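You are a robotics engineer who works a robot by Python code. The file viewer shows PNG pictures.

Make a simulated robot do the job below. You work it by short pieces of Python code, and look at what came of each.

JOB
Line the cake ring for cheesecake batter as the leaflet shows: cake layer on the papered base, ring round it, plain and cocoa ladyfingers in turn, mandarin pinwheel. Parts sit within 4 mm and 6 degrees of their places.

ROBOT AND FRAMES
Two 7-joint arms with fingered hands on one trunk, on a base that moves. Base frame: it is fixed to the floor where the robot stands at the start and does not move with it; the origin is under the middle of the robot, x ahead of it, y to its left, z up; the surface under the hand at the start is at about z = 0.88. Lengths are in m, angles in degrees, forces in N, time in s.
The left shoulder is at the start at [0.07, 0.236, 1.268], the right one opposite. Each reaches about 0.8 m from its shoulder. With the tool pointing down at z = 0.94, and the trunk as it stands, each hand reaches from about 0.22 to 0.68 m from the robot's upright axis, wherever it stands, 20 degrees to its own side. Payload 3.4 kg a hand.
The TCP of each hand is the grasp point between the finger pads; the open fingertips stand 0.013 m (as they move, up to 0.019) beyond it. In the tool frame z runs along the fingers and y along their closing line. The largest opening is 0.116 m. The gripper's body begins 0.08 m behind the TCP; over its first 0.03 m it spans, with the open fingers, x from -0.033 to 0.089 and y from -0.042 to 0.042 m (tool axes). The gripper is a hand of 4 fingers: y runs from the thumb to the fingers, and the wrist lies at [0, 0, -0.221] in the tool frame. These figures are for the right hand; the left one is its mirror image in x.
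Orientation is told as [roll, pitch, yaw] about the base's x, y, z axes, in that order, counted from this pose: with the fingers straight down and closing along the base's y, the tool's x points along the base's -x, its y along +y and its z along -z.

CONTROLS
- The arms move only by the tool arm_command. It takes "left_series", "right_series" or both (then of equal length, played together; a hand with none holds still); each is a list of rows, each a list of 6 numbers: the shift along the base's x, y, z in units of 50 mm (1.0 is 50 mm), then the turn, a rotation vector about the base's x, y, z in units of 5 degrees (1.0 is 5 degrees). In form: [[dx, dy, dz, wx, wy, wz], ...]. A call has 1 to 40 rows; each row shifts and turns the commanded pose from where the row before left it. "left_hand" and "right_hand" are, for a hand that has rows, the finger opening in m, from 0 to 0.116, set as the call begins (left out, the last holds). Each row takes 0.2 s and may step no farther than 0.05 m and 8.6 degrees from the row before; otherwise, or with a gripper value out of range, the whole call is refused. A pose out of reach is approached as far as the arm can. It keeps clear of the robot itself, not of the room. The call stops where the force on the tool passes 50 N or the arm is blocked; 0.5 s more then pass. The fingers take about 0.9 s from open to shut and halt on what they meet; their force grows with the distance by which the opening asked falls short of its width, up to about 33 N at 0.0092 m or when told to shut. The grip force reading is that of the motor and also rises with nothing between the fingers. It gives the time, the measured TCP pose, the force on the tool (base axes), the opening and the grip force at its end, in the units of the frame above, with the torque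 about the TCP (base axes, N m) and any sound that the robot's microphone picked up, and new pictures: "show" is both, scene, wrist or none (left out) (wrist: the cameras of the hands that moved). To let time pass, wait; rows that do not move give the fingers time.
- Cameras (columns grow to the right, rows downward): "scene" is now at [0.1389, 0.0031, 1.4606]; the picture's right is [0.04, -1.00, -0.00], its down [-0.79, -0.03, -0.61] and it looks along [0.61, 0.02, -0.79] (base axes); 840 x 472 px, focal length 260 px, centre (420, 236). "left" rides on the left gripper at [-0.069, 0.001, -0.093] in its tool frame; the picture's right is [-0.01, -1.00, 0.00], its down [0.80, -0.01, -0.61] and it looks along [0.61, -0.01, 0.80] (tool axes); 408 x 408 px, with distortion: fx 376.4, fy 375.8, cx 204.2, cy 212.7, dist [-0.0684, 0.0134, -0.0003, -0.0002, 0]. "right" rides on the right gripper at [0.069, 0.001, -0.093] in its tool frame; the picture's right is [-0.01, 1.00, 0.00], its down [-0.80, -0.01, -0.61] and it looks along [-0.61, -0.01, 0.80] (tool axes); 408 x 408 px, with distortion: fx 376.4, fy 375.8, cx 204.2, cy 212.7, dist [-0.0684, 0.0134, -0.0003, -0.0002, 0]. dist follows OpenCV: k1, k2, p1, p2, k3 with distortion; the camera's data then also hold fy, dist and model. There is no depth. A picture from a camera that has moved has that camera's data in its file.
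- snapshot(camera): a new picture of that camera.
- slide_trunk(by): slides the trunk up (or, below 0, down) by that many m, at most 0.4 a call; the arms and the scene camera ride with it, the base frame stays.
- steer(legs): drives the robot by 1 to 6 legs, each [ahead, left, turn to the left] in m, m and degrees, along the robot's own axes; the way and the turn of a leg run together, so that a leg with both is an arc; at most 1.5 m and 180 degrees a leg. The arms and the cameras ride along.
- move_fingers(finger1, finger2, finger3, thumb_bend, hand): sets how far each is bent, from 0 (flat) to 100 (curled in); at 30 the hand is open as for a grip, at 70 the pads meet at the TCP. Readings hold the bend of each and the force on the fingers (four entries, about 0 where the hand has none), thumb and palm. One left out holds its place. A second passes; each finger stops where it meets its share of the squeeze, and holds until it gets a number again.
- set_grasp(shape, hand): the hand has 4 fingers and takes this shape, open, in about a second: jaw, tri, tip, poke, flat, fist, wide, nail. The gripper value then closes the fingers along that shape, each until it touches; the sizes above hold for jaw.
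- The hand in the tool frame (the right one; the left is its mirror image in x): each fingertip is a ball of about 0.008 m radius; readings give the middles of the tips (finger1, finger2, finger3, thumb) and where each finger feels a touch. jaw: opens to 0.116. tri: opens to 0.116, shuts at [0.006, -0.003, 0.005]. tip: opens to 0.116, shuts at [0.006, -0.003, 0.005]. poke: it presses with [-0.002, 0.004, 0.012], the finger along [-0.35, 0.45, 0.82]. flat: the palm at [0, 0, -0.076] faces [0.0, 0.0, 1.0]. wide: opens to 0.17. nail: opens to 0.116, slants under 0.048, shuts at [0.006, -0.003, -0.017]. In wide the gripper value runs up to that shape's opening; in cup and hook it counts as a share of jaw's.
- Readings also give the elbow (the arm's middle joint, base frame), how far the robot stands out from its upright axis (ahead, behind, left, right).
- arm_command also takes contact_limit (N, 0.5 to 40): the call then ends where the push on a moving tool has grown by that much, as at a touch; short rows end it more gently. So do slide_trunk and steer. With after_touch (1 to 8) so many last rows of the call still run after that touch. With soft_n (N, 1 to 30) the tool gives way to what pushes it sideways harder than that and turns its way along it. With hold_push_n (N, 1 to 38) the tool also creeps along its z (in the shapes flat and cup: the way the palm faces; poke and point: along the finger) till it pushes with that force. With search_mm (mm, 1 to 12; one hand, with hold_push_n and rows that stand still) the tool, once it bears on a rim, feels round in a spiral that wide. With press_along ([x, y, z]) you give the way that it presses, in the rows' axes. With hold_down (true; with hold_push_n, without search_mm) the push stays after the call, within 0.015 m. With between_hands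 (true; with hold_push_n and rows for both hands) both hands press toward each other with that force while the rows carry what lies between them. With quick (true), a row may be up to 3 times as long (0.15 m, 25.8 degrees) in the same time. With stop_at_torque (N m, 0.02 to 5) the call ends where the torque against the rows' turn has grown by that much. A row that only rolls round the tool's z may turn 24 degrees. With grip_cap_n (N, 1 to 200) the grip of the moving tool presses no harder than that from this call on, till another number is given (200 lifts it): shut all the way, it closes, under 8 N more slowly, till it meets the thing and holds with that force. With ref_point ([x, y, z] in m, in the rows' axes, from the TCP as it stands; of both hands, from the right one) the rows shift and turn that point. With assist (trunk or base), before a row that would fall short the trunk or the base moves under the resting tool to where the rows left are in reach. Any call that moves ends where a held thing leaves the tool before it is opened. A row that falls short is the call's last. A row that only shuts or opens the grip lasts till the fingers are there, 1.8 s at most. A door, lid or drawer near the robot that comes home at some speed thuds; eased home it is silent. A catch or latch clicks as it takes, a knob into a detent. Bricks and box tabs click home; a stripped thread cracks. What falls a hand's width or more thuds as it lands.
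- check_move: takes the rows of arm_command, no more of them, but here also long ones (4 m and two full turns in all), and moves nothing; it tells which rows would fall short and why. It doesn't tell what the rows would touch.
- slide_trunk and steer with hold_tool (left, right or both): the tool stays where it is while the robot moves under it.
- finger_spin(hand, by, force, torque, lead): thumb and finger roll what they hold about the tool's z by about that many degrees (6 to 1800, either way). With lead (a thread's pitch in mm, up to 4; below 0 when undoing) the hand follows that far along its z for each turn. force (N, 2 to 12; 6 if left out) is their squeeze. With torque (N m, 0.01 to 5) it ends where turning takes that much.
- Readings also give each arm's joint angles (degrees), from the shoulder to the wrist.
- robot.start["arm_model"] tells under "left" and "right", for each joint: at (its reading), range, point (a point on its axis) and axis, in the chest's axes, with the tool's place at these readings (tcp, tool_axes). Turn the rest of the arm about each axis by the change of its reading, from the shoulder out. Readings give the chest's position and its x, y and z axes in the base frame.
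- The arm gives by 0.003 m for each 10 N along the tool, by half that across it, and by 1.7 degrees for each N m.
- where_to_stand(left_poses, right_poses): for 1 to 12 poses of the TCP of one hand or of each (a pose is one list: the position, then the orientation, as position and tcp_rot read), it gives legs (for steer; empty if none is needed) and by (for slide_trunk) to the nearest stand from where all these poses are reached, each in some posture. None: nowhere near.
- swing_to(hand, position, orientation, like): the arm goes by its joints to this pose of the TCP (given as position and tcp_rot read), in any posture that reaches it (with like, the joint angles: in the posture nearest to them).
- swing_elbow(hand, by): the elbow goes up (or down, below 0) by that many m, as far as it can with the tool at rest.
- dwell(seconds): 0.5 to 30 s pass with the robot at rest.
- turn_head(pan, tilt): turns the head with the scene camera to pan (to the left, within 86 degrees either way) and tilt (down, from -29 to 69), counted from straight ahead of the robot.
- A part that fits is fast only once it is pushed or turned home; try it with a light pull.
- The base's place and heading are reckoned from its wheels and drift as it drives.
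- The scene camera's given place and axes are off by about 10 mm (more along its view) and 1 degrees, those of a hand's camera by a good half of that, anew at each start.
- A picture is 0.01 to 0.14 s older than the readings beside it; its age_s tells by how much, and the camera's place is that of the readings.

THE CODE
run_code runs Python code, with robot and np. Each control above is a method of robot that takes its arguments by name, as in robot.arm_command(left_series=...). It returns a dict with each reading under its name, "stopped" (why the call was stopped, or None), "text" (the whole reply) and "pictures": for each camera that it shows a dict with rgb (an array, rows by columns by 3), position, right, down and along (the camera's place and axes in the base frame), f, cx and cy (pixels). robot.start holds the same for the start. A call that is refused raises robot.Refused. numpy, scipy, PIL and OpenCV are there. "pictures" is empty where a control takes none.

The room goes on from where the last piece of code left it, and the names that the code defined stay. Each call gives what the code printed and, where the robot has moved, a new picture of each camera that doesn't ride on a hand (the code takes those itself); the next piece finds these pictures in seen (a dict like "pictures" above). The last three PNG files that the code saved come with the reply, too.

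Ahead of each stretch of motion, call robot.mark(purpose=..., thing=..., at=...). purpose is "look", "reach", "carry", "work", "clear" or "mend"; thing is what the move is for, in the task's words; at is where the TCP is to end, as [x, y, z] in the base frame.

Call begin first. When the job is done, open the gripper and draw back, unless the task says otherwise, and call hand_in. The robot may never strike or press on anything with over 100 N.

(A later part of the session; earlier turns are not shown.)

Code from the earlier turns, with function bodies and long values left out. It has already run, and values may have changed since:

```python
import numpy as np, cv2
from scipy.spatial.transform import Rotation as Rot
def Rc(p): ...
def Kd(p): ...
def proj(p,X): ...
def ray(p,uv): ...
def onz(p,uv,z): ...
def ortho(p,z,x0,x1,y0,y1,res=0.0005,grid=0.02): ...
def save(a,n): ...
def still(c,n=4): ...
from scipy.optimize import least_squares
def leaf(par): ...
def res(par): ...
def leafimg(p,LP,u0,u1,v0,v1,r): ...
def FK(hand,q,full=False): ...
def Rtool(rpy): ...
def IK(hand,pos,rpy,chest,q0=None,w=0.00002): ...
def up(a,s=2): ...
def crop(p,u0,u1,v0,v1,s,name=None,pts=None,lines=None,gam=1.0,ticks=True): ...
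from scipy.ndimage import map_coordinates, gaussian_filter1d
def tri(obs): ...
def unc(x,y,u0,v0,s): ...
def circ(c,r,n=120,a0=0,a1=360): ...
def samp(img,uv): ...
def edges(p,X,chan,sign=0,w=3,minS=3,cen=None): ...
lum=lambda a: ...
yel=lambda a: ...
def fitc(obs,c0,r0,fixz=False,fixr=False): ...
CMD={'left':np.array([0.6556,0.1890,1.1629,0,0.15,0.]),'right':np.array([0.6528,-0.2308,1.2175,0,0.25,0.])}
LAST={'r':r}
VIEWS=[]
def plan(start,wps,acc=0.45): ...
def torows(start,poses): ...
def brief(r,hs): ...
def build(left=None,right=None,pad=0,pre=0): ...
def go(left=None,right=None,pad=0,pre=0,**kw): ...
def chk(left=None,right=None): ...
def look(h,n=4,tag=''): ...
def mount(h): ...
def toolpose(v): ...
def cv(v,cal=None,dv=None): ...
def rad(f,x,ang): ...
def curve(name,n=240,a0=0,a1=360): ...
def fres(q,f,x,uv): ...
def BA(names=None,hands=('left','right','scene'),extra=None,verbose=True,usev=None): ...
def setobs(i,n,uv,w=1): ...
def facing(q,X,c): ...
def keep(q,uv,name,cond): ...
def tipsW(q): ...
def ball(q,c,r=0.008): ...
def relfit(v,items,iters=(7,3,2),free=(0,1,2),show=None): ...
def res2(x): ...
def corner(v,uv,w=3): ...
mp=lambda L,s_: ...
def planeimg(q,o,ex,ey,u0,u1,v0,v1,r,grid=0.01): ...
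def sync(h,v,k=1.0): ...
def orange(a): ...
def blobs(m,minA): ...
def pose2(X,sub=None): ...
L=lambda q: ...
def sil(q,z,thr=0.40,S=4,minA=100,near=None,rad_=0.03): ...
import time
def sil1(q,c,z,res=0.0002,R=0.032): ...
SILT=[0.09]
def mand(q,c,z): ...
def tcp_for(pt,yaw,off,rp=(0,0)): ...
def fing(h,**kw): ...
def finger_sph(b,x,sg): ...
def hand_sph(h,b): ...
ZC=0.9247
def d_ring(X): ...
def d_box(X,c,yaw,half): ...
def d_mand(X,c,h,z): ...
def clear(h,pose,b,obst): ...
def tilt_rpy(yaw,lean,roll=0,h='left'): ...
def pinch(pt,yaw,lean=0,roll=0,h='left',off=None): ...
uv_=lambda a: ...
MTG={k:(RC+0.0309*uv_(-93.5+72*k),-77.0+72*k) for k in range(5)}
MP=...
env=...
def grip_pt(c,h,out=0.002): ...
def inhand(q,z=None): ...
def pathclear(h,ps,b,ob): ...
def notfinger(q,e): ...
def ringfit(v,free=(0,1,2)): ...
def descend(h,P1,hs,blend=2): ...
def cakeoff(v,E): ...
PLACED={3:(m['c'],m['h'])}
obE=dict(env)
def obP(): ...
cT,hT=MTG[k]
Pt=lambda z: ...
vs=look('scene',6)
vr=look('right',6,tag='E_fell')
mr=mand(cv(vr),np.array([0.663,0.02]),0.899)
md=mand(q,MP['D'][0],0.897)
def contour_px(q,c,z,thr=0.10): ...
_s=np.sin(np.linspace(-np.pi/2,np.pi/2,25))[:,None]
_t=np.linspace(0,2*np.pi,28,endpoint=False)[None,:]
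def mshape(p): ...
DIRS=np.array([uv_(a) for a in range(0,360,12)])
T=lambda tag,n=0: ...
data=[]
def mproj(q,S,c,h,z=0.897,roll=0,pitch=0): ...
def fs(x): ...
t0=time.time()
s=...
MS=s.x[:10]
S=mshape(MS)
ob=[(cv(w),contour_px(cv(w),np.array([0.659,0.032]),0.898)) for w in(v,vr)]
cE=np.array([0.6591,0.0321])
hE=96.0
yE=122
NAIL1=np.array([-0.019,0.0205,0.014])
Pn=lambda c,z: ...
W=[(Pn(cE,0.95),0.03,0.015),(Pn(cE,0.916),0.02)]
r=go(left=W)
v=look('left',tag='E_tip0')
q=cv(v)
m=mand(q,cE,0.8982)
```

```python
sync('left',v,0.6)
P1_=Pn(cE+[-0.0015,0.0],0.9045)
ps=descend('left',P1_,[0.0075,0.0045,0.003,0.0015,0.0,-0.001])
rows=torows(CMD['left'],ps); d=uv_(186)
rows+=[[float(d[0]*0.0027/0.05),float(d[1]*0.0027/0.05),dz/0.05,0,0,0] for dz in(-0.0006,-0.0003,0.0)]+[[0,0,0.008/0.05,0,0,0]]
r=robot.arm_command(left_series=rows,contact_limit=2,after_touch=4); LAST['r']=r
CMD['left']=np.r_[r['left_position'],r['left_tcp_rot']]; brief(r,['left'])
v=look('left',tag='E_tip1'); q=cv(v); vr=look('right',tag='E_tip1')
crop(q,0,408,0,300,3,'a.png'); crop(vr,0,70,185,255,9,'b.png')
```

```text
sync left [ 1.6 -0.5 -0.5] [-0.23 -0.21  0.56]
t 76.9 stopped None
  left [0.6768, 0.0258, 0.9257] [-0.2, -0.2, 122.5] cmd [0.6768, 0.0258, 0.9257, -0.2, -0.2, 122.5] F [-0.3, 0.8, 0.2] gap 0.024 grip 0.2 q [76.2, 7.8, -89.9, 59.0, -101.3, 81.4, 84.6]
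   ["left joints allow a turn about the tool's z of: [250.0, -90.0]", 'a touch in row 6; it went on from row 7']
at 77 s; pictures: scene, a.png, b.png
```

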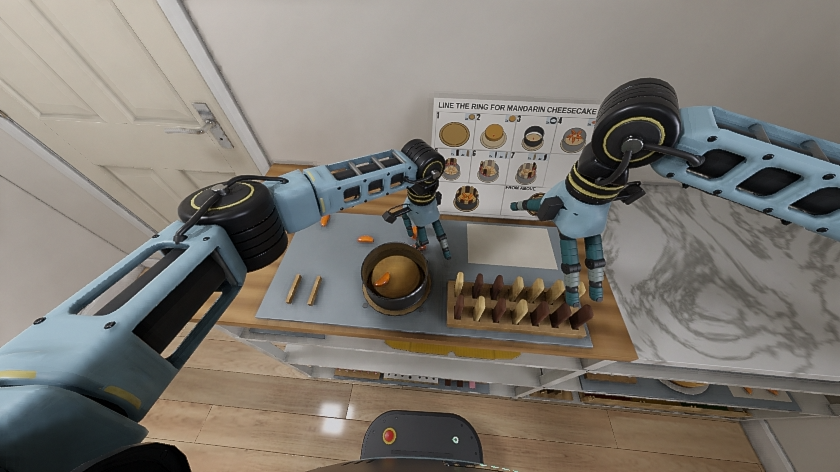

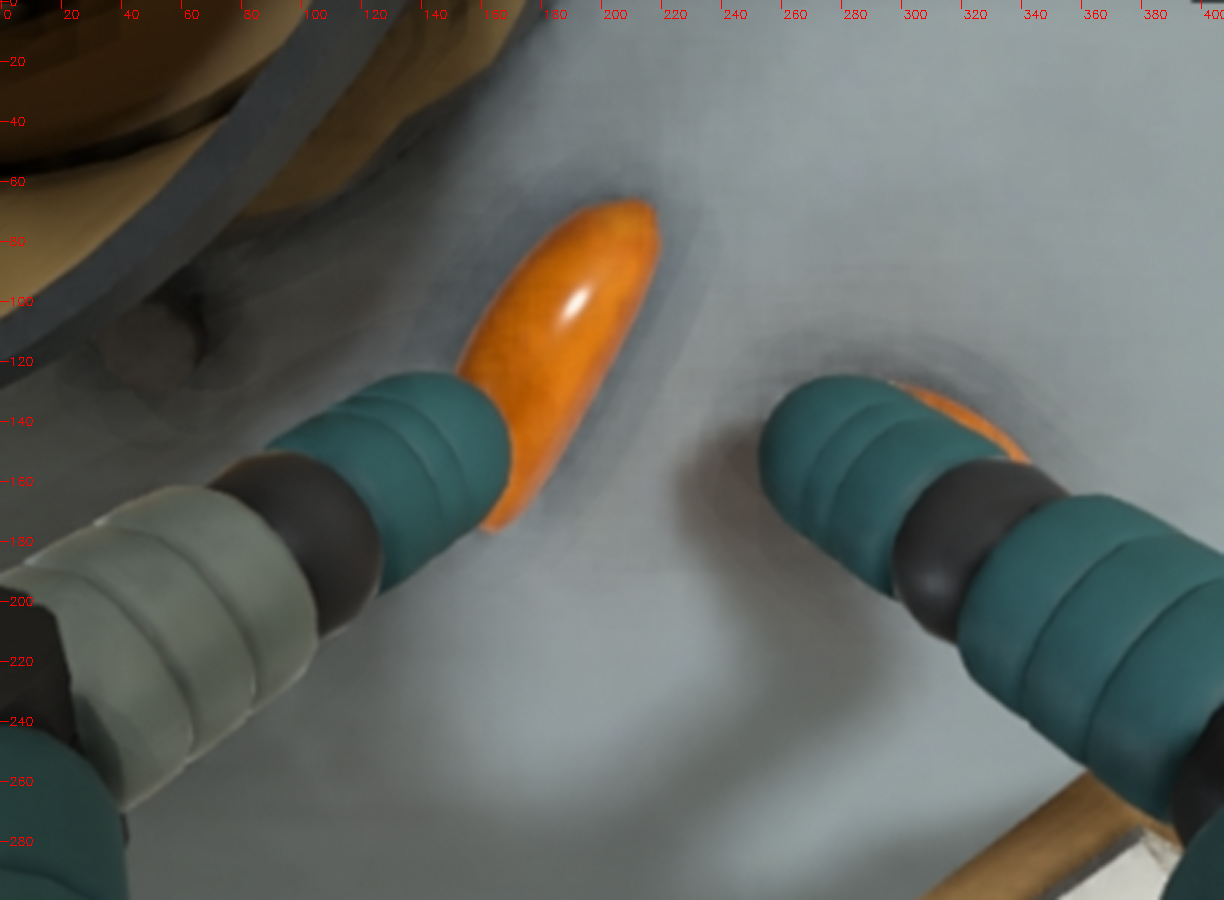

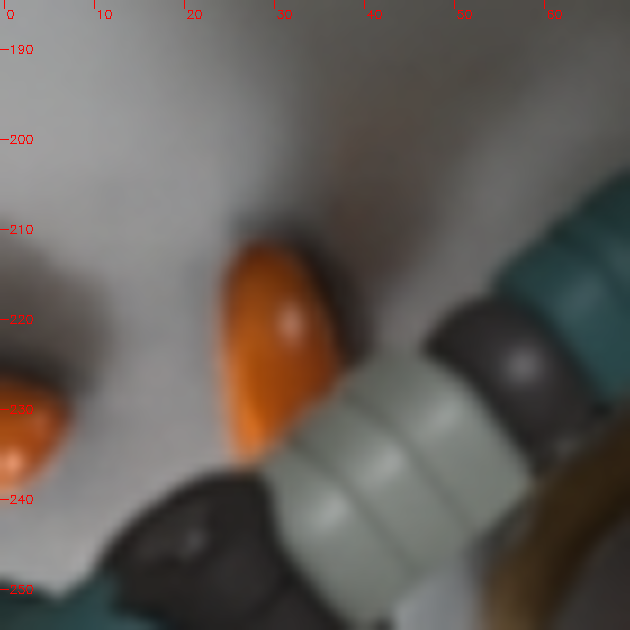

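```python
def mshape2(p):
    L,b,pw,pt,zb=p[:5]; a=p[5:]
    t=_t; h=a[0]+0*t; dh_=0*t
    for k in(2,3,4):
        c_,s_=a[2*k-3],a[2*k-2]; h=h+c_*np.cos(k*t)+s_*np.sin(k*t); dh_=dh_-k*c_*np.sin(k*t)+k*s_*np.cos(k*t)
    Y=h*np.cos(t)-dh_*np.sin(t); Z=h*np.sin(t)+dh_*np.cos(t); f=np.maximum(1-_s**2,0)
    y=Y*f**pw-b*_s**2; z=Z*f**pt+zb*_s**2
    return np.stack([L*_s+0*y,y+1.0,z],-1).reshape(-1,3)/1000
data2=list(data)
for n,i in[('D',T('B_down')['i']),('E',T('B_pre2')['i']),('D',T('B_pre')['i']),('C',T('B_grip')['i']),('D',T('B_rel')['i'])]:
    q=cv(VIEWS[i]); P=contour_px(q,MP[n][0],0.897)
    if P is not None and len(P)>100: data2.append((n,q,(P@DIRS.T).max(0),P))
vE=[w for w in VIEWS if w['tag']=='E_fell']
obs_=[(cv(w),contour_px(cv(w),cE,0.898)) for w in vE[:2]]
def fs2(x,withE):
    S_=mshape2(x[:12]); out=[]
    for n,q,hob,P in data2:
        e=(mproj(q,S_,MP[n][0],MP[n][1])@DIRS.T).max(0)-hob; out.append(e-DIRS@np.linalg.lstsq(DIRS,e,rcond=None)[0]-x[12])
    if withE:
        for q,P in obs_:
            e=(mproj(q,S_,cE,x[13],0.898,x[15],x[14])@DIRS.T).max(0)-(P@DIRS.T).max(0); out.append(1.5*(e-DIRS@np.linalg.lstsq(DIRS,e,rcond=None)[0]-x[12]))
    return np.r_[np.concatenate(out),x[6:12]*0.5]
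t0=time.time(); x0=np.array([22,4.8,0.44,0.5,0,8,1,0,0,0,0,0,-0.3])
s=least_squares(fs2,x0,args=(False,),max_nfev=25,loss='soft_l1',f_scale=0.5); print(np.round(s.x,2),s.cost); xb=s.x
best=[]
for r0 in[-130,-90,-50,50,90,130]:
    s=least_squares(fs2,np.r_[xb,96,0,r0],args=(True,),max_nfev=15,loss='soft_l1',f_scale=0.5); print(r0,np.round(s.x[13:],1),round(s.cost,1),np.round(s.x[:12],2)); best.append((s.cost,s.x))
xs=min(best,key=lambda t:t[0])[1]; S2=mshape2(xs[:12]); print(time.time()-t0)
im=np.full((500,900,3),255,np.uint8)
for ox,S_ in[(220,mshape2(xb[:12])),(660,S2)]:
    for row in S_.reshape(25,28,3)[12::2]: cv2.polylines(im,[np.round(np.c_[ox-row[:,1]*18000,250-row[:,2]*18000]).astype(np.int32)],True,(0,0,0),1)
save(im,'a.png')
q=cv(VIEWS[-2]); crop(q,100,260,40,200,6,'b.png',pts=mproj(q,S2[::2],cE,xs[13],0.898,xs[15],xs[14]))
```

```text
[22.14  4.94  0.43  0.51 -0.3   8.02  1.08 -0.09 -0.13 -0.12 -0.06  0.
 -0.24] 154.7774864871935
-130 [ 94.4  -2.6 -56. ] 188.6 [ 2.211e+01  4.840e+00  4.300e-01  5.100e-01 -2.000e-02  8.250e+00
  9.000e-01 -1.000e-02 -9.000e-02 -9.000e-02 -3.000e-02 -5.000e-02]
-90 [ 94.4  -2.6 -56.1] 188.6 [ 2.21e+01  4.83e+00  4.30e-01  5.00e-01  1.00e-02  8.22e+00  9.30e-01
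  0.00e+00 -9.00e-02 -9.00e-02 -4.00e-02 -5.00e-02]
-50 [ 94.4  -2.6 -56.1] 188.6 [ 2.211e+01  4.840e+00  4.300e-01  5.100e-01 -3.000e-02  8.240e+00
  9.000e-01 -1.000e-02 -9.000e-02 -9.000e-02 -3.000e-02 -5.000e-02]
50 [96.  -1.2 48.9] 162.4 [22.13  4.95  0.43  0.49 -0.61  8.05  1.09 -0.18 -0.14 -0.18 -0.06  0.04]
90 [96.  -1.2 48.9] 162.4 [22.13  4.95  0.43  0.49 -0.61  8.05  1.09 -0.18 -0.14 -0.18 -0.06  0.04]
130 [96.  -1.2 49. ] 162.4 [22.13  4.97  0.42  0.48 -0.62  8.04  1.09 -0.18 -0.14 -0.18 -0.06  0.04]
15.468742847442627
at 77 s; pictures: a.png, b.png
```

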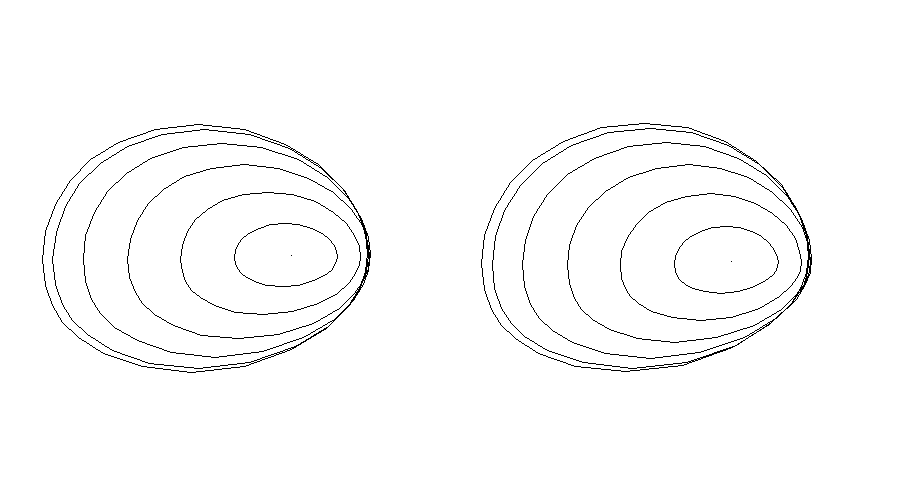

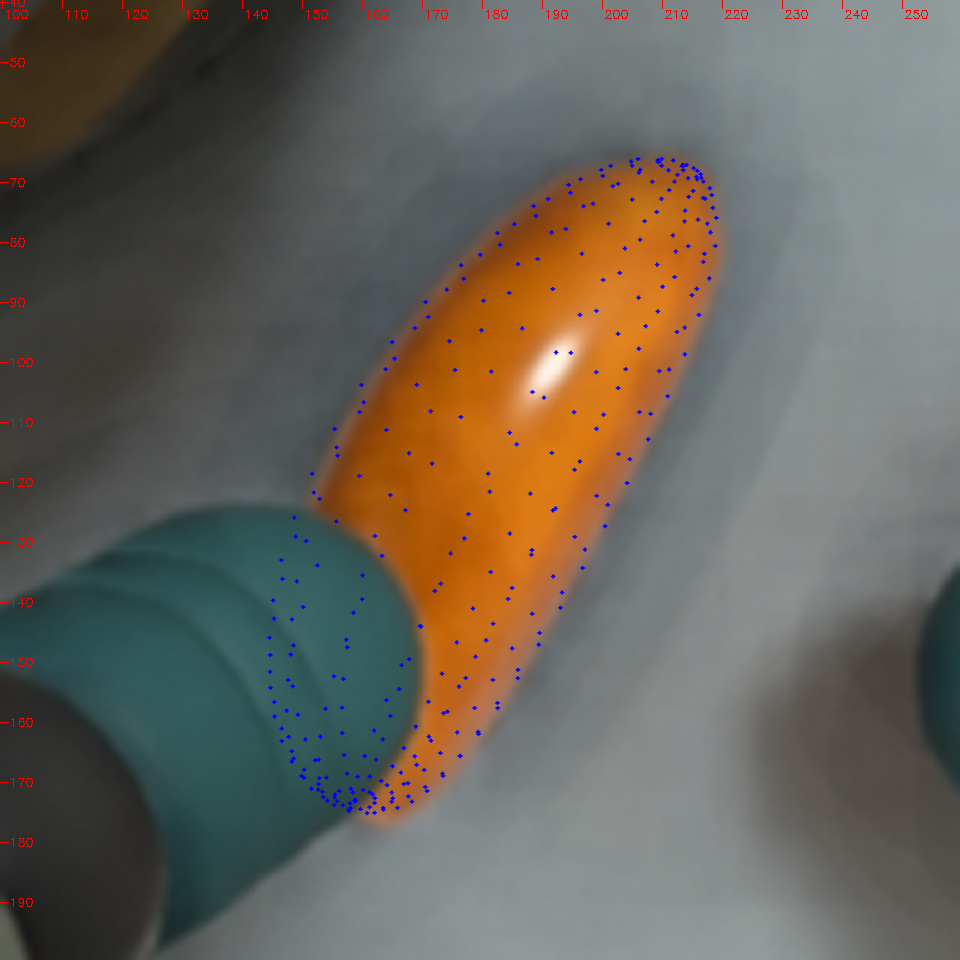

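```python
v=VIEWS[-2]; sync('left',v,0.6)
obM=dict(env); obM['E']=lambda X:d_mand(X,cE,hE,0.898); obM['C']=lambda X:d_mand(X,*MP['C'],0.897)
c,h=MP['D']; LEAN=4
Pn=lambda z:pinch(np.r_[c,z],h,LEAN)
P=CMD['left'].copy()
W=[(pinch([0.682,0.046,0.962],112,0),0.03,0.015),(Pn(0.965),0.04,0.015),(Pn(0.922),0.025)]
print(pathclear('left',plan(P,W),[62,0,0,62],obM),clear('left',Pn(0.9),[63,0,0,63],obM))
chk(left=W+[(Pn(0.898),0.02)])
```

```text
sync left [-0.4 -0.5  0.7] [-0.02  0.06 -0.03]
(10.8, 'f1', 'ring', 0) [(17.1, 'f2', 'C'), (32.5, 'f2', 'ring'), (33.4, 'th', 'E'), (37.9, 'f1', 'E')]
19 rows: every row is in reach
left fingertips at the last pose, as now bent (base frame): [[0.71, 0.064, 0.9], [0.673, 0.137, 0.919], [0.673, -0.051, 0.922], [0.71, 0.025, 0.9]]
at 77 s; pictures: scene
```

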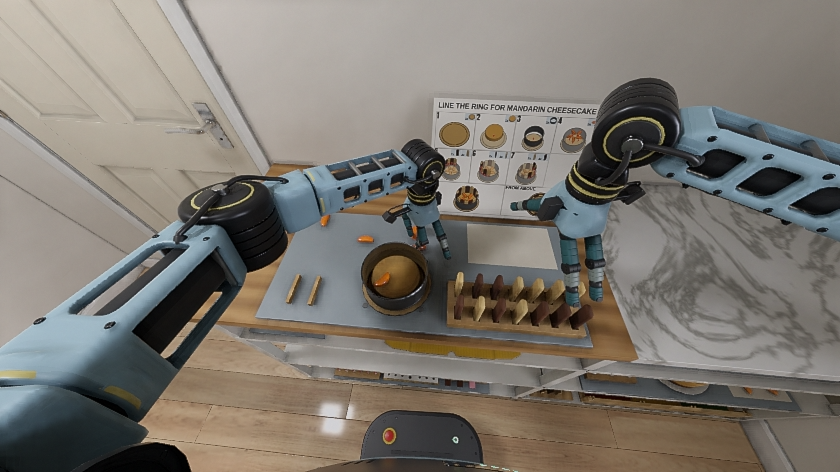

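```python
robot.mark(purpose="reach",thing="mandarin",at=[float(x) for x in Pn(0.9)[:3]])
r=fing('left',finger1=63.5,thumb_bend=63.3)
r=go(left=W)
print([r.get('left_'+k) for k in['bend','fingertips']])
v=look('left',tag='D_pre'); q=cv(v); SILT[0]=0.12
m=mand(q,c,0.897); print({k:m[k] for k in m if k!='im'})
crop(q,0,408,0,408,2.5,'a.png',lines=[proj(q,curve(k_)) for k_ in['skirt','R']],pts=mproj(q,S2[::5],m['c'],m['h']))
```

```text
t 77.8 None pos [0.6769, 0.0257, 0.9259] F [-0.8, 0.1, -0.1] bend [63.0, 0.0, 0.0, 63.0] ff [0.0, 0.0, 0.0, 0.0, 0.0, 0.0] gap 0.022 grip 0.1 
   tips [[-0.0186, 0.018, 0.0042], [0.0195, 0.0921, -0.0106], [0.0182, -0.0958, -0.0147], [-0.0197, -0.0184, 0.0052]] touch None
rows 18 t 82.0 stopped None
  left [0.6912, 0.0457, 0.9314] [0.3, 4.3, 0.5] cmd [0.6901, 0.0454, 0.9283, 0.0, 4.0, 0.4] F [0.6, 1.2, -0.1] gap 0.022 grip 0.0 q [77.9, 4.9, -91.1, 47.8, -94.9, 83.5, -46.3]
   ["left joints allow a turn about the tool's z of: [120.0, -220.0]"]
[[63.0, 0.0, 0.0, 63.0], [[-0.0186, 0.018, 0.0042], [0.0195, 0.0921, -0.0106], [0.0182, -0.0958, -0.0147], [-0.0197, -0.0184, 0.0052]]]
{'c': array([0.70721427, 0.04645406]), 'h': np.float64(-1.0337818839455095), 'sz': array([0.04442885, 0.0188149 ]), 'bd': np.float64(0.1116477412426488), 'cut': np.False_, 'view': np.float64(26.11017525498884)}
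at 82 s; pictures: scene, a.png
```

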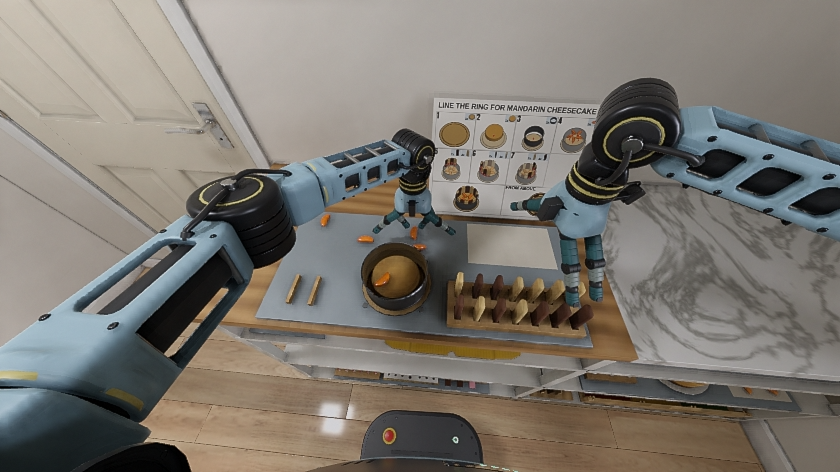

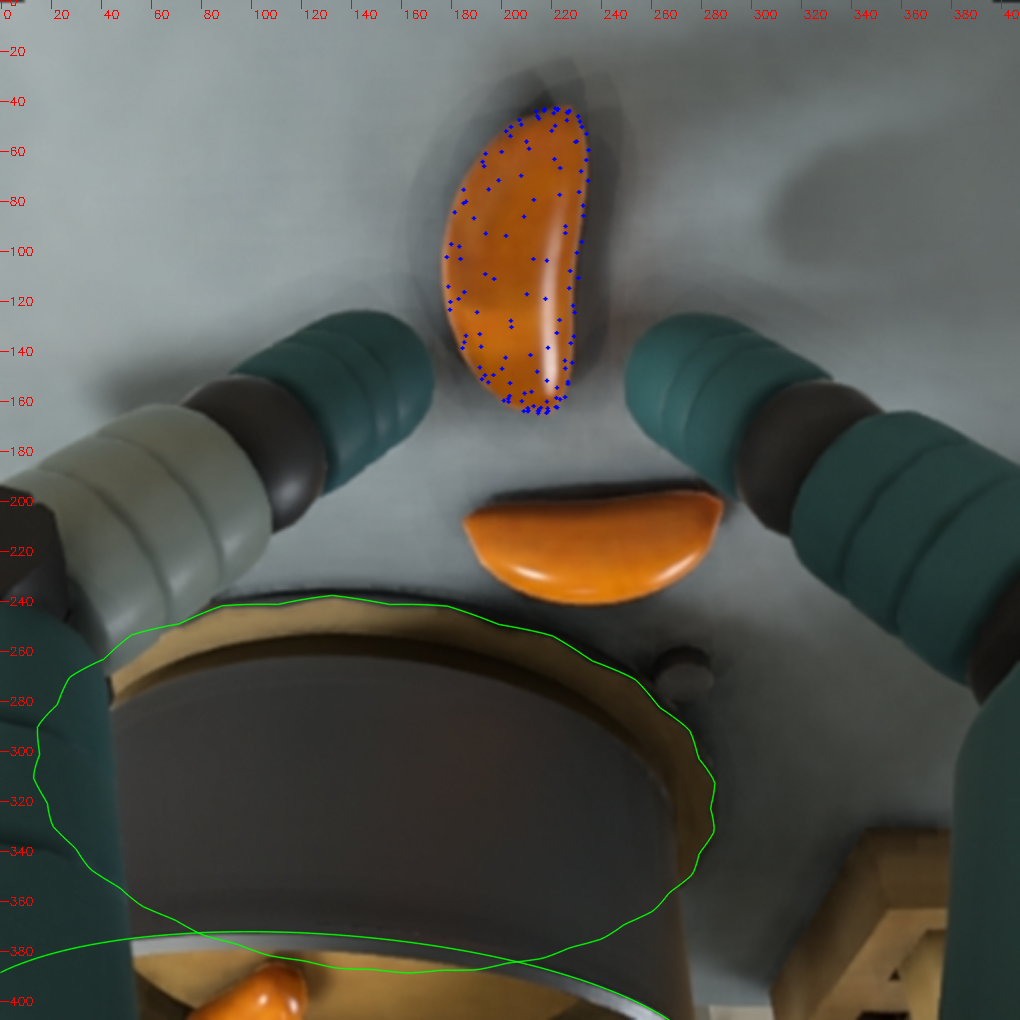

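```python
def mpick(v,m,lean,out=0.0,tag=''):
    sync('left',v,1.0); h=m['h']; h+=360*np.round((CMD['left'][5]-h)/360)
    g=m['c']+out*uv_(h)+0.001*uv_(h+90)
    P1_=pinch(np.r_[g,0.8995],h,lean,0); top_=CMD['left'][2]-P1_[2]
    hs=list(np.linspace(top_,0.004,int(np.ceil((top_-0.004)/0.0048))+1)[1:])+[0.0018,0.0003,-0.001,-0.0022,-0.0034]
    r=go(left=descend('left',P1_,hs,3),contact_limit=2)
    r=fing('left',finger1=80,thumb_bend=80)
    v=look('left',tag=tag+'_grip'); q=cv(v); print(tipsW(q)[[0,3]])
    crop(q,80,340,40,260,4,'a.png')
    m,offM,dh=inhand(q,0.897); dh=(dh+180)%360-180; print('inhand',offM,dh,m['sz'])
    return v,offM,dh
v,offM,dh=mpick(v,m,4,0.0,'D')
```

```text
sync left [ 0.5 -0.4  2.4] [0.32 0.32 0.11]
rows 10 t 84.3 stopped stopped in row 9 (left hand): the force on the tool changed by as much as was asked; the commanded pose now lies on the row's line, as far along as the tool got
  left [0.6888, 0.0484, 0.9054] [-0.1, 3.8, -1.2] cmd [0.6888, 0.0484, 0.9054, -0.1, 3.8, -1.2] F [-0.7, 0.2, -0.1] gap 0.0201 grip 0.1 q [75.5, 5.1, -92.0, 47.3, -95.9, 80.5, -48.2]
   ["left joints allow a turn about the tool's z of: [120.0, -220.0]", "stopped in row 9 (left hand): the force on the tool changed by as much as was asked; the commanded pose now lies on the row's line, as far along as the tool got"]
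t 85.2 None pos [0.6886, 0.0483, 0.9056] F [0.3, -0.4, -0.5] bend [64.0, 0.0, 0.0, 65.0] ff [2.9, 0.0, 0.1, 0.0, 2.5, 0.1] gap 0.0139 grip 2.6 
   tips [[-0.019, 0.0167, 0.0052], [0.0195, 0.0921, -0.0106], [0.0182, -0.0958, -0.0147], [-0.0183, -0.0123, 0.003]] touch [[-0.0185, 0.0113, 0.0055], None, None, [-0.0179, -0.0056, 0.0061]]
[[0.70782674 0.06406369 0.89909559]
 [0.70665081 0.03508772 0.90140654]]
inhand [-0.01971051  0.00158262  0.00728844] -1.8777175919764204 [0.04689618 0.01696535]
at 85 s; pictures: scene, a.png
```

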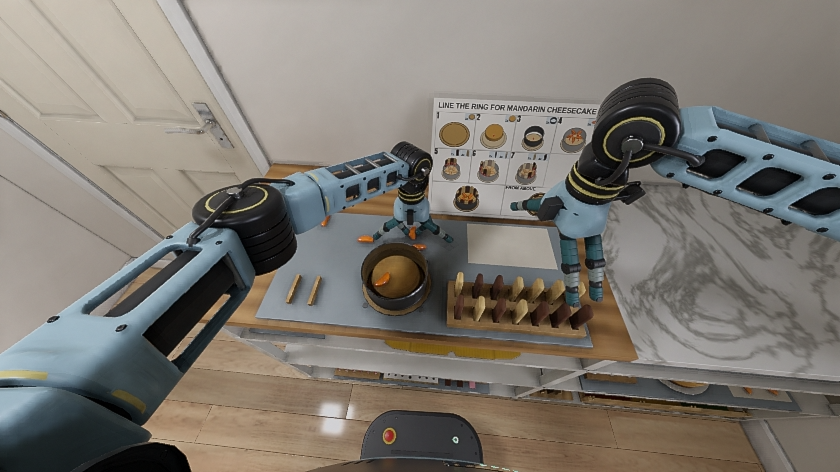

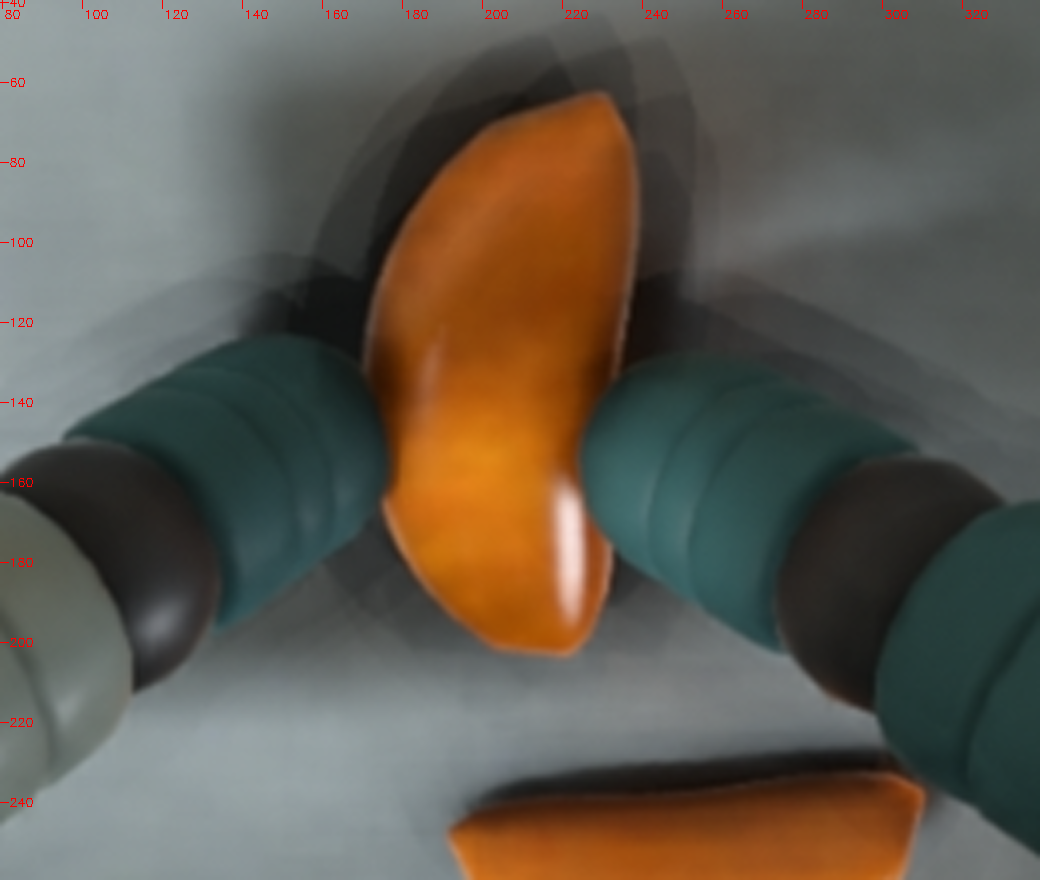

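```python
def mlift(v,k,lean=8,roll=1.5):
    global cT,hT,Pt
    sync('left',v,0.7); cT,hT=MTG[k]; hT=hT+360*np.round((CMD['left'][5]-hT)/360) if k!=4 else -149.0
    Pt=lambda z:pinch(np.r_[cT,z],hT-dh,lean,roll,off=offM)
    print('place clearance',clear('left',Pt(ZC+0.007),[63.5,0,0,63.3],obP()))
    robot.mark(purpose="carry",thing="mandarin",at=[float(x) for x in Pt(ZC+0.007)[:3]])
    g0=LAST['r']['left_finger_gap']
    r=go(left=[(CMD['left']+[0,0,0.010,0,0,0],0.006)])
    print(g0,[r.get('left_'+k) for k in['finger_gap','bend','fingertips','finger forces','touch']])
    v=look('left',tag='lift'); crop(v,80,340,40,260,4,'a.png'); return v
v=mlift(v,0)
```

```text
sync left [ 0.1 -0.6  0.2] [-0.04  0.06 -0.05]
place clearance [(1.4, 'f2', 'ring'), (2.6, 'th', 'ring'), (16.0, 'f3', 'ring'), (18.9, 'f1', 'ring')]
rows 2 t 86.2 stopped None
  left [0.6905, 0.0478, 0.915] [-0.1, 3.8, -1.3] cmd [0.6888, 0.048, 0.9155, -0.1254, 3.8392, -1.2318] F [-0.5, -1.1, 1.1] gap 0.0136 grip 2.4 q [76.5, 5.5, -91.7, 48.2, -95.6, 81.5, -47.9]
   ["left joints allow a turn about the tool's z of: [120.0, -220.0]"]
0.0139 [0.0136, [64.0, 0.0, 0.0, 65.0], [[-0.0185, 0.0167, 0.0039], [0.0195, 0.0921, -0.0106], [0.0182, -0.0958, -0.0147], [-0.0183, -0.0123, 0.003]], [3.0, 0.0, 0.1, 0.0, 2.6, 0.1], [[-0.0193, 0.0104, 0.0055], None, None, [-0.0191, -0.0062, 0.0058]]]
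at 86 s; pictures: scene, a.png
```

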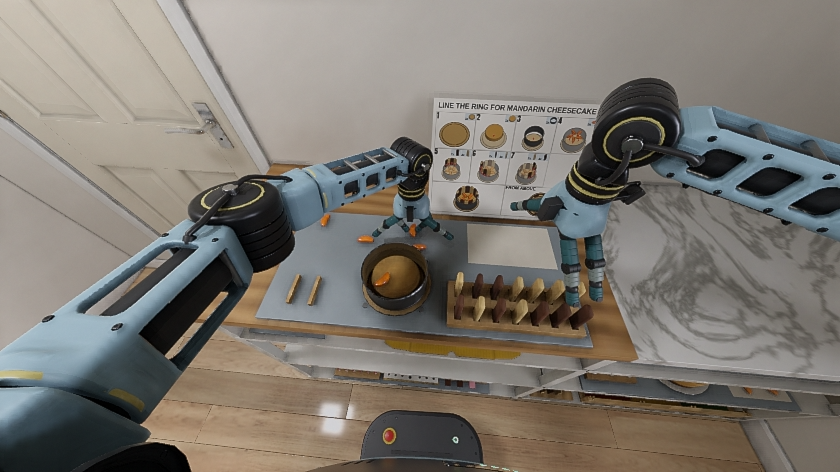

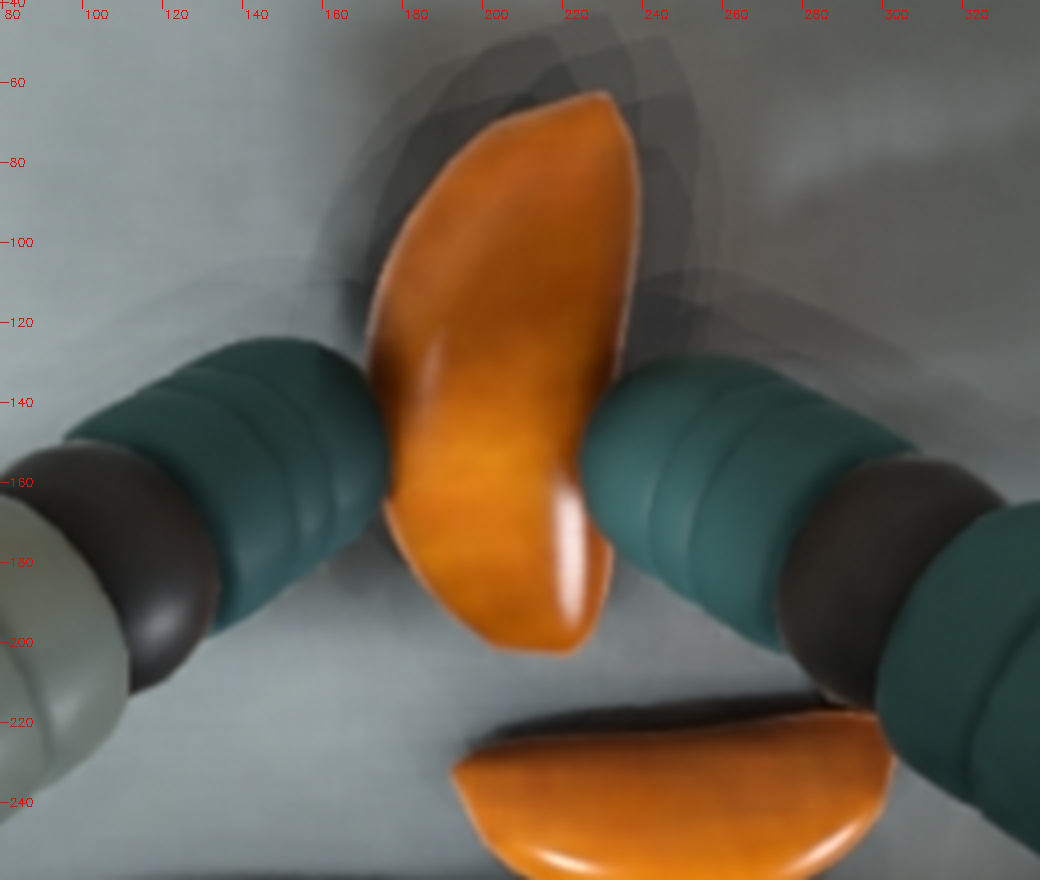

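```python
def mcarry(tag):
    Pg=CMD['left'].copy(); Pa=Pg.copy(); Pa[2]=0.989; Pa[3:]+=(Pt(0.98)[3:]-Pg[3:])*0.25
    W=[(Pa,0.03,0.025),(Pt(0.983),0.04,0.018),(Pt(0.943),0.018)]
    print(pathclear('left',plan(CMD['left'],W),[65,0,0,65],env))
    r=go(left=W)
    print([r.get('left_'+k) for k in['finger_gap','bend','fingertips','finger forces','touch']])
    v=look('left',tag=tag+'_over'); E=ringfit(v); q=cv(v); print('cake',cakeoff(v,E))
    crop(q,0,408,0,408,2.5,'a.png',lines=[proj(q,curve(k_)) for k_ in['C','R','skirt']],gam=0.7)
    SILT[0]=0.22
    z=(q['T']+q['RT']@offM)[2]; m2,offM2,dh2=inhand(q,z); print('then',offM,dh,'now',offM2,(dh2+180)%360-180,m2['sz'],'off target',np.round((q['T']+q['RT']@offM)[:2]-cT,4))
    for j,(c_,h_) in PLACED.items():
        m=mand(q,c_,ZC+0.0068)
        if m: print(' placed',j,np.round((m['c']-MTG[j][0])*1000,1),round((m['h']-MTG[j][1]+180)%360-180,1),np.round(m['sz']*1000,1),m['cut'])
    return v
v=mcarry('D')
```

```text
(9.8, 'th', 'ring', 12)
rows 13 t 89.3 stopped None
  left [0.5533, 0.0647, 0.9535] [1.3, 8.2, -75.2] cmd [0.5521, 0.0642, 0.9529, 1.5, 8.0, -75.1223] F [-0.2, -0.8, 0.4] gap 0.0135 grip 3.0 q [81.9, 23.5, -97.3, 99.5, -100.3, 89.2, -87.8]
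   ["left joints allow a turn about the tool's z of: [80.0, -270.0]"]
[0.0135, [64.0, 0.0, 0.0, 65.0], [[-0.0185, 0.0167, 0.0039], [0.0195, 0.0921, -0.0106], [0.0182, -0.0958, -0.0147], [-0.0193, -0.0111, 0.0024]], [2.8, 0.0, 0.1, 0.0, 2.5, 0.1], [[-0.0185, 0.0106, 0.0046], None, None, [-0.0187, -0.0058, 0.0063]]]
dv [-1.25  0.14 -1.1 ] n [102, 165, 30] med 0.4
cake [ 0.08 -0.28]
then [-0.01971051  0.00158262  0.00728844] -1.8777175919764204 now [-0.01860264  0.00149068  0.00744691] -0.8542033148837902 [0.04601678 0.01681116] off target [0.0001 0.0007]
 placed 3 [-0.3  0.2] 1.7 [45.9 19.1] False
at 89 s; pictures: scene, a.png
```

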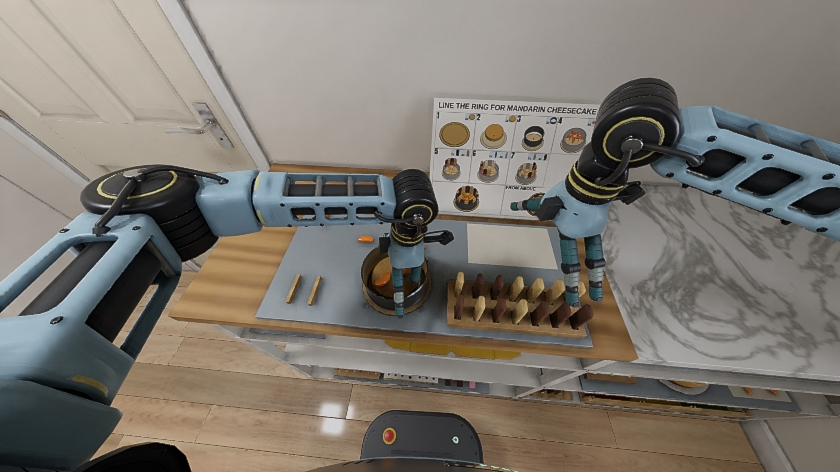

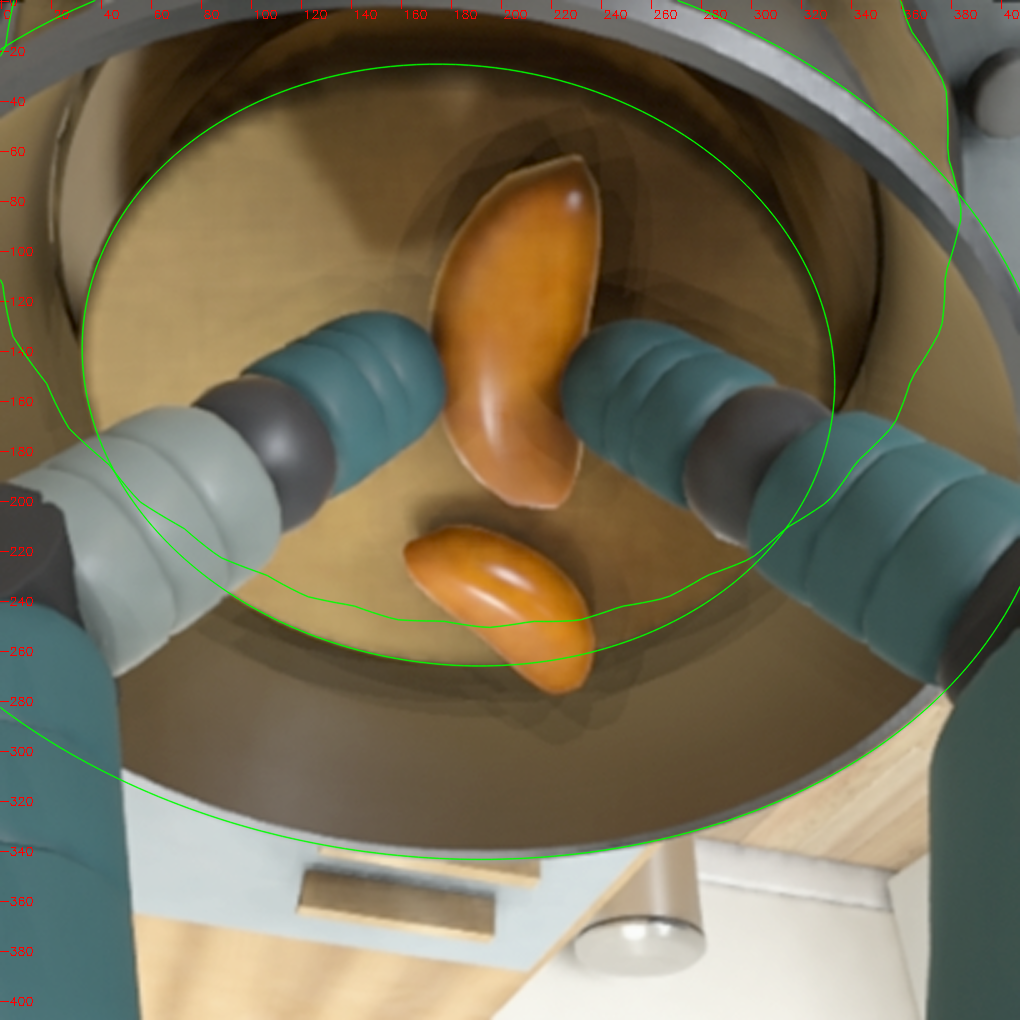

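```python
def mset(v,k,tag,b1=63.3,b2=63.3):
    sync('left',v,1.0)
    r=go(left=descend('left',Pt(ZC+0.0068),[0.0078,0.0042,0.002,0.0008]),contact_limit=2.5)
    print([r.get('left_'+k_) for k_ in['finger_gap','finger forces','touch']])
    robot.mark(purpose="clear",thing="mandarin",at=[float(x) for x in CMD['left'][:3]+[0,0,0.05]])
    r=fing('left',finger1=b1,thumb_bend=b2)
    v=look('left',tag=tag+'_rel'); E=ringfit(v); q=cv(v); print('cake',cakeoff(v,E))
    crop(q,0,408,0,408,2.5,'a.png',gam=0.7,lines=[proj(q,curve(k_)) for k_ in['C','R']])
    m=mand(q,cT,ZC+0.0068); print('error mm',np.round((m['c']-cT)*1000,1),'deg',round((m['h']-hT+180)%360-180,1),m['sz']); PLACED[k]=(m['c'],m['h'])
    sync('left',v,1.0); return v
offM=offM+[0.0005,0,0]; dh=-1.0
v=mset(v,0,'D')
```

```text
sync left [ 0.2  0.7 -0.4] [-0.25  0.24 -0.04]
rows 4 t 90.5 stopped None
  left [0.5532, 0.0628, 0.9437] [1.6, 7.6, -76.1] cmd [0.5525, 0.0638, 0.9421, 1.5, 8.0, -76.0] F [0.6, 0.1, -0.6] gap 0.0135 grip 2.0 q [81.1, 23.6, -98.0, 99.4, -101.7, 87.6, -88.7]
   ["left joints allow a turn about the tool's z of: [80.0, -270.0]"]
[0.0135, [2.9, 0.2, 0.0, 0.0, 2.4, 0.1], [[-0.0192, 0.011, 0.0058], None, None, [-0.0199, -0.0065, 0.0058]]]
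t 91.8 None pos [0.552, 0.0624, 0.9424] F [-0.3, -0.1, -0.1] bend [63.0, 0.0, 0.0, 63.0] ff [0.0, 0.0, 0.0, 0.0, 0.1, 0.1] gap 0.0207 grip 0.1 
   tips [[-0.0194, 0.0179, 0.0041], [0.0195, 0.0921, -0.0106], [0.0182, -0.0958, -0.0147], [-0.0196, -0.0176, 0.0035]] touch None
dv [ 0.13  0.3  -0.42] n [85, 186, 42] med 0.47
cake [ 0.37 -0.25]
error mm [-1.9  0.8] deg 3.7 [0.04036772 0.01640595]
sync left [ 0.2 -0.9 -0.1] [ 0.05 -0.39 -0.07]
at 92 s; pictures: scene, a.png
```

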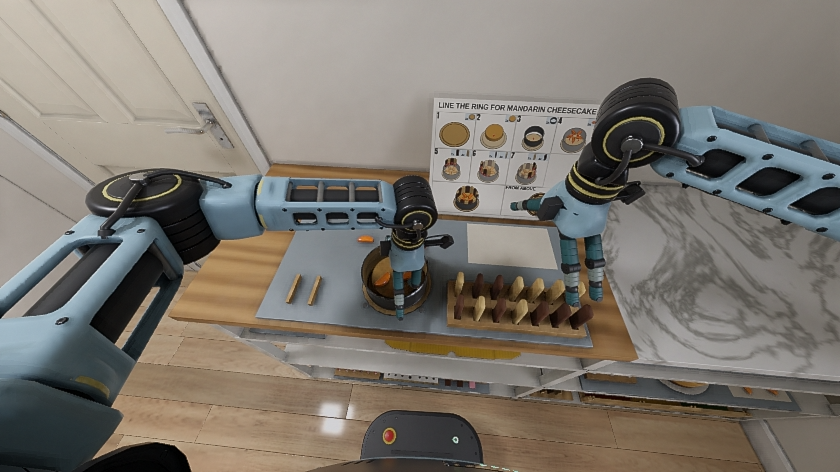

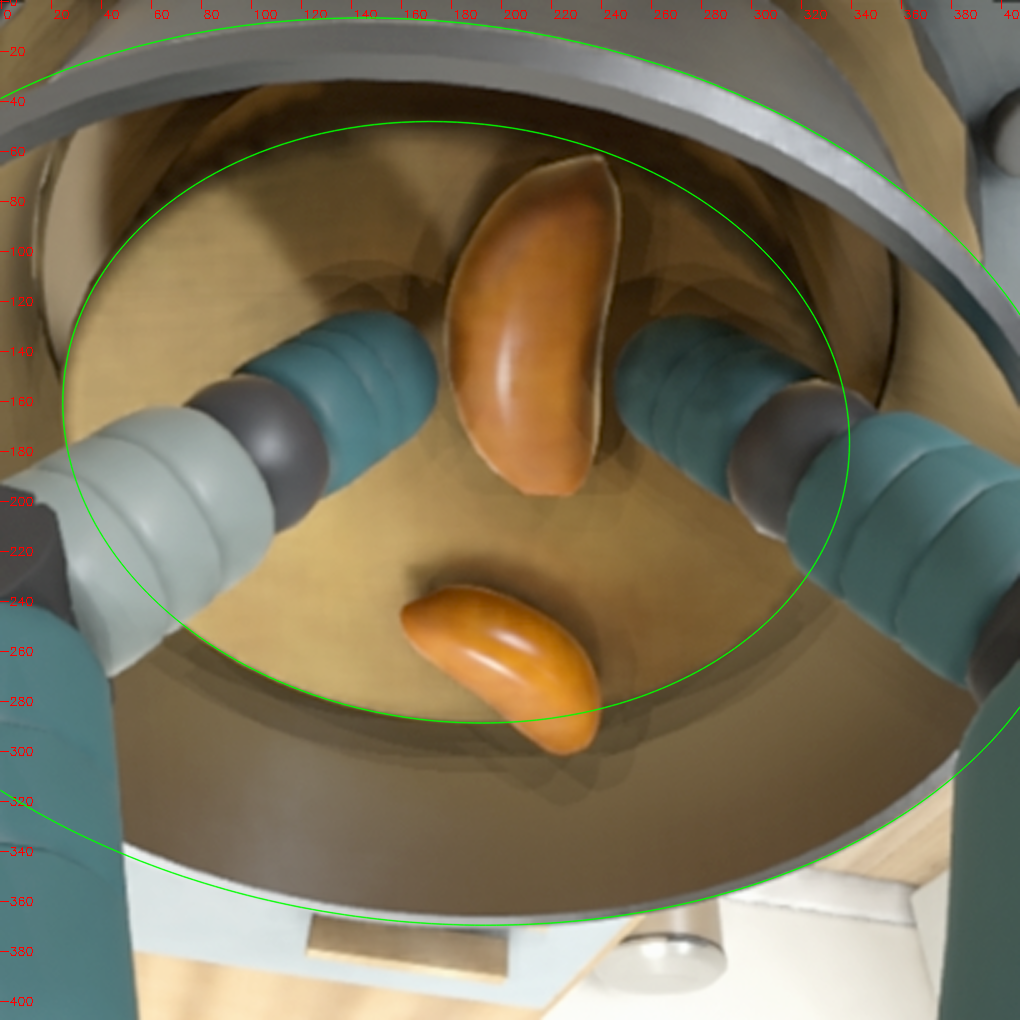

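```python
def outline(q,V3,nsec,S_=3):
    """silhouette points (3D) and outward normals (picture) of a lofted body"""
    uv=proj(q,V3); lo=uv.min(0)-4; U=(uv-lo)*S_; M=np.zeros((int(U[:,1].max())+15,int(U[:,0].max())+15),np.uint8); G=U.reshape(nsec,-1,2)
    for i in range(nsec-1): cv2.fillConvexPoly(M,cv2.convexHull(np.round(np.r_[G[i],G[i+1]]*8).astype(np.int32)),1,8,3)
    cs,_=cv2.findContours(M,cv2.RETR_EXTERNAL,cv2.CHAIN_APPROX_NONE); P=max(cs,key=len)[:,0].astype(float)
    P=gaussian_filter1d(P,3,axis=0,mode='wrap'); t=np.roll(P,-2,0)-np.roll(P,2,0); t/=np.linalg.norm(t,axis=1,keepdims=True); n=np.c_[t[:,1],-t[:,0]]
    if ((P-P.mean(0))*n).sum()<0: n=-n
    st=max(1,len(P)//110); P=P[::st]+0.5*n[::st]; n=n[::st]
    j=np.argmin(((P[:,None]-U[None])**2).sum(-1),1); P=P/S_+lo
    return j,P,n
def edge_along(q,P,n,w,score):
    s_=np.arange(-w-1.5,w+1.51,0.25); uv=(P[:,None]+n[:,None]*s_[None,:,None]).astype(np.float32)
    a=cv2.remap(q['rgb'].astype(np.float32),uv[...,0],uv[...,1],cv2.INTER_CUBIC,borderMode=cv2.BORDER_REPLICATE)
    g=score(a); j=6+np.argmax(g[:,6:-6],1); i=np.arange(len(P)); H,W=q['rgb'].shape[:2]
    ok=(j>6)&(j<len(s_)-7)&(P[:,0]>3)&(P[:,1]>3)&(P[:,0]<W-4)&(P[:,1]<H-4)
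    den=g[i,j-1]-2*g[i,j]+g[i,j+1]; d=0.5*(g[i,j-1]-g[i,j+1])/np.where(den<0,den,-1)
    return s_[j]+0.25*np.clip(d,-1,1),g[i,j],ok
def sc_or(a): return -gaussian_filter1d((a[...,0]-a[...,1])/(a[...,0]+a[...,1]+20),3,axis=1,order=1)*4*100
def mfit(q,c,h,z,roll=0,ws=(7,4,3,2),draw=None):
    x=np.array([c[0],c[1],h],float)
    Vf=lambda x:S2@Rot.from_euler('ZX',[x[2],roll],degrees=True).as_matrix().T+np.r_[x[:2],z]
    for w in ws:
        V=Vf(x); j,P,n=outline(q,V,25); d,g,ok=edge_along(q,P,n,w,sc_or); Pe=P+n*d[:,None]
        ok&=(g>0.8); Pc=np.clip(Pe,0,407); ok&=notfinger(q,Pc); u0=proj(q,V[j])
        f=lambda y:(((proj(q,Vf(y[:3])[j])-u0)*n).sum(1)+y[3]-d)[ok]
        s=least_squares(lambda y:np.r_[f(y),y[3]*2],np.r_[x,0],x_scale=[0.001,0.001,1,1],loss='soft_l1',f_scale=0.4); x=s.x[:3]
    if draw is not None: draw.append(outline(q,Vf(x),25)[1])
    return dict(c=x[:2],h=x[2],n=int(ok.sum()),med=round(float(np.median(np.abs(s.fun))),2),grow=round(s.x[3],2))
def report(v,name='a.png'):
    q=cv(v); dr=[]
    for j,(c_,h_) in list(PLACED.items()):
        u=proj(q,np.r_[c_,ZC+0.007])
        if not(10<u[0]<398 and 10<u[1]<398): continue
        m=mfit(q,c_,h_,ZC+0.0068,draw=dr); print(' slot',j,'err mm',np.round((m['c']-MTG[j][0])*1000,1),'deg',round((m['h']-MTG[j][1]+180)%360-180,1),m['n'],m['med'],m['grow'])
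    crop(q,40,368,20,348,3,name,lines=dr,gam=0.7)
PLACED[0]=MTG[0]
t0=time.time(); report(v); report(T('B_rel'),'b.png'); print(time.time()-t0)
for tg,n in[('B_pre3','B'),('B_down','B'),('D_pre','D'),('B_pre2','C')]: print(tg,mfit(cv(T(tg)),*MP[n],0.897))
```

```text
slot 3 err mm [-1.2  0.7] deg 0.8 105 0.66 0.62
 slot 0 err mm [-1.4 -1.9] deg -0.2 82 0.28 -1.16
 slot 3 err mm [-0.3 -0.3] deg 1.3 94 0.46 -0.1
 slot 0 err mm [ 4.2 14.5] deg -9.0 0 0.0 0.0
1.8644695281982422
B_pre3 {'c': array([0.67899753, 0.2649786 ]), 'h': np.float64(115.97487996187337), 'n': 88, 'med': 0.34, 'grow': np.float64(0.02)}
B_down {'c': array([0.6777131 , 0.26532975]), 'h': np.float64(116.46860790361724), 'n': 65, 'med': 0.48, 'grow': np.float64(0.32)}
D_pre {'c': array([0.70708278, 0.04675348]), 'h': np.float64(-1.5446141140368026), 'n': 78, 'med': 0.35, 'grow': np.float64(0.66)}
B_pre2 {'c': array([0.68024819, 0.17103921]), 'h': np.float64(-88.707208140502), 'n': 147, 'med': 0.21, 'grow': np.float64(1.05)}
at 92 s; pictures: a.png, b.png
```

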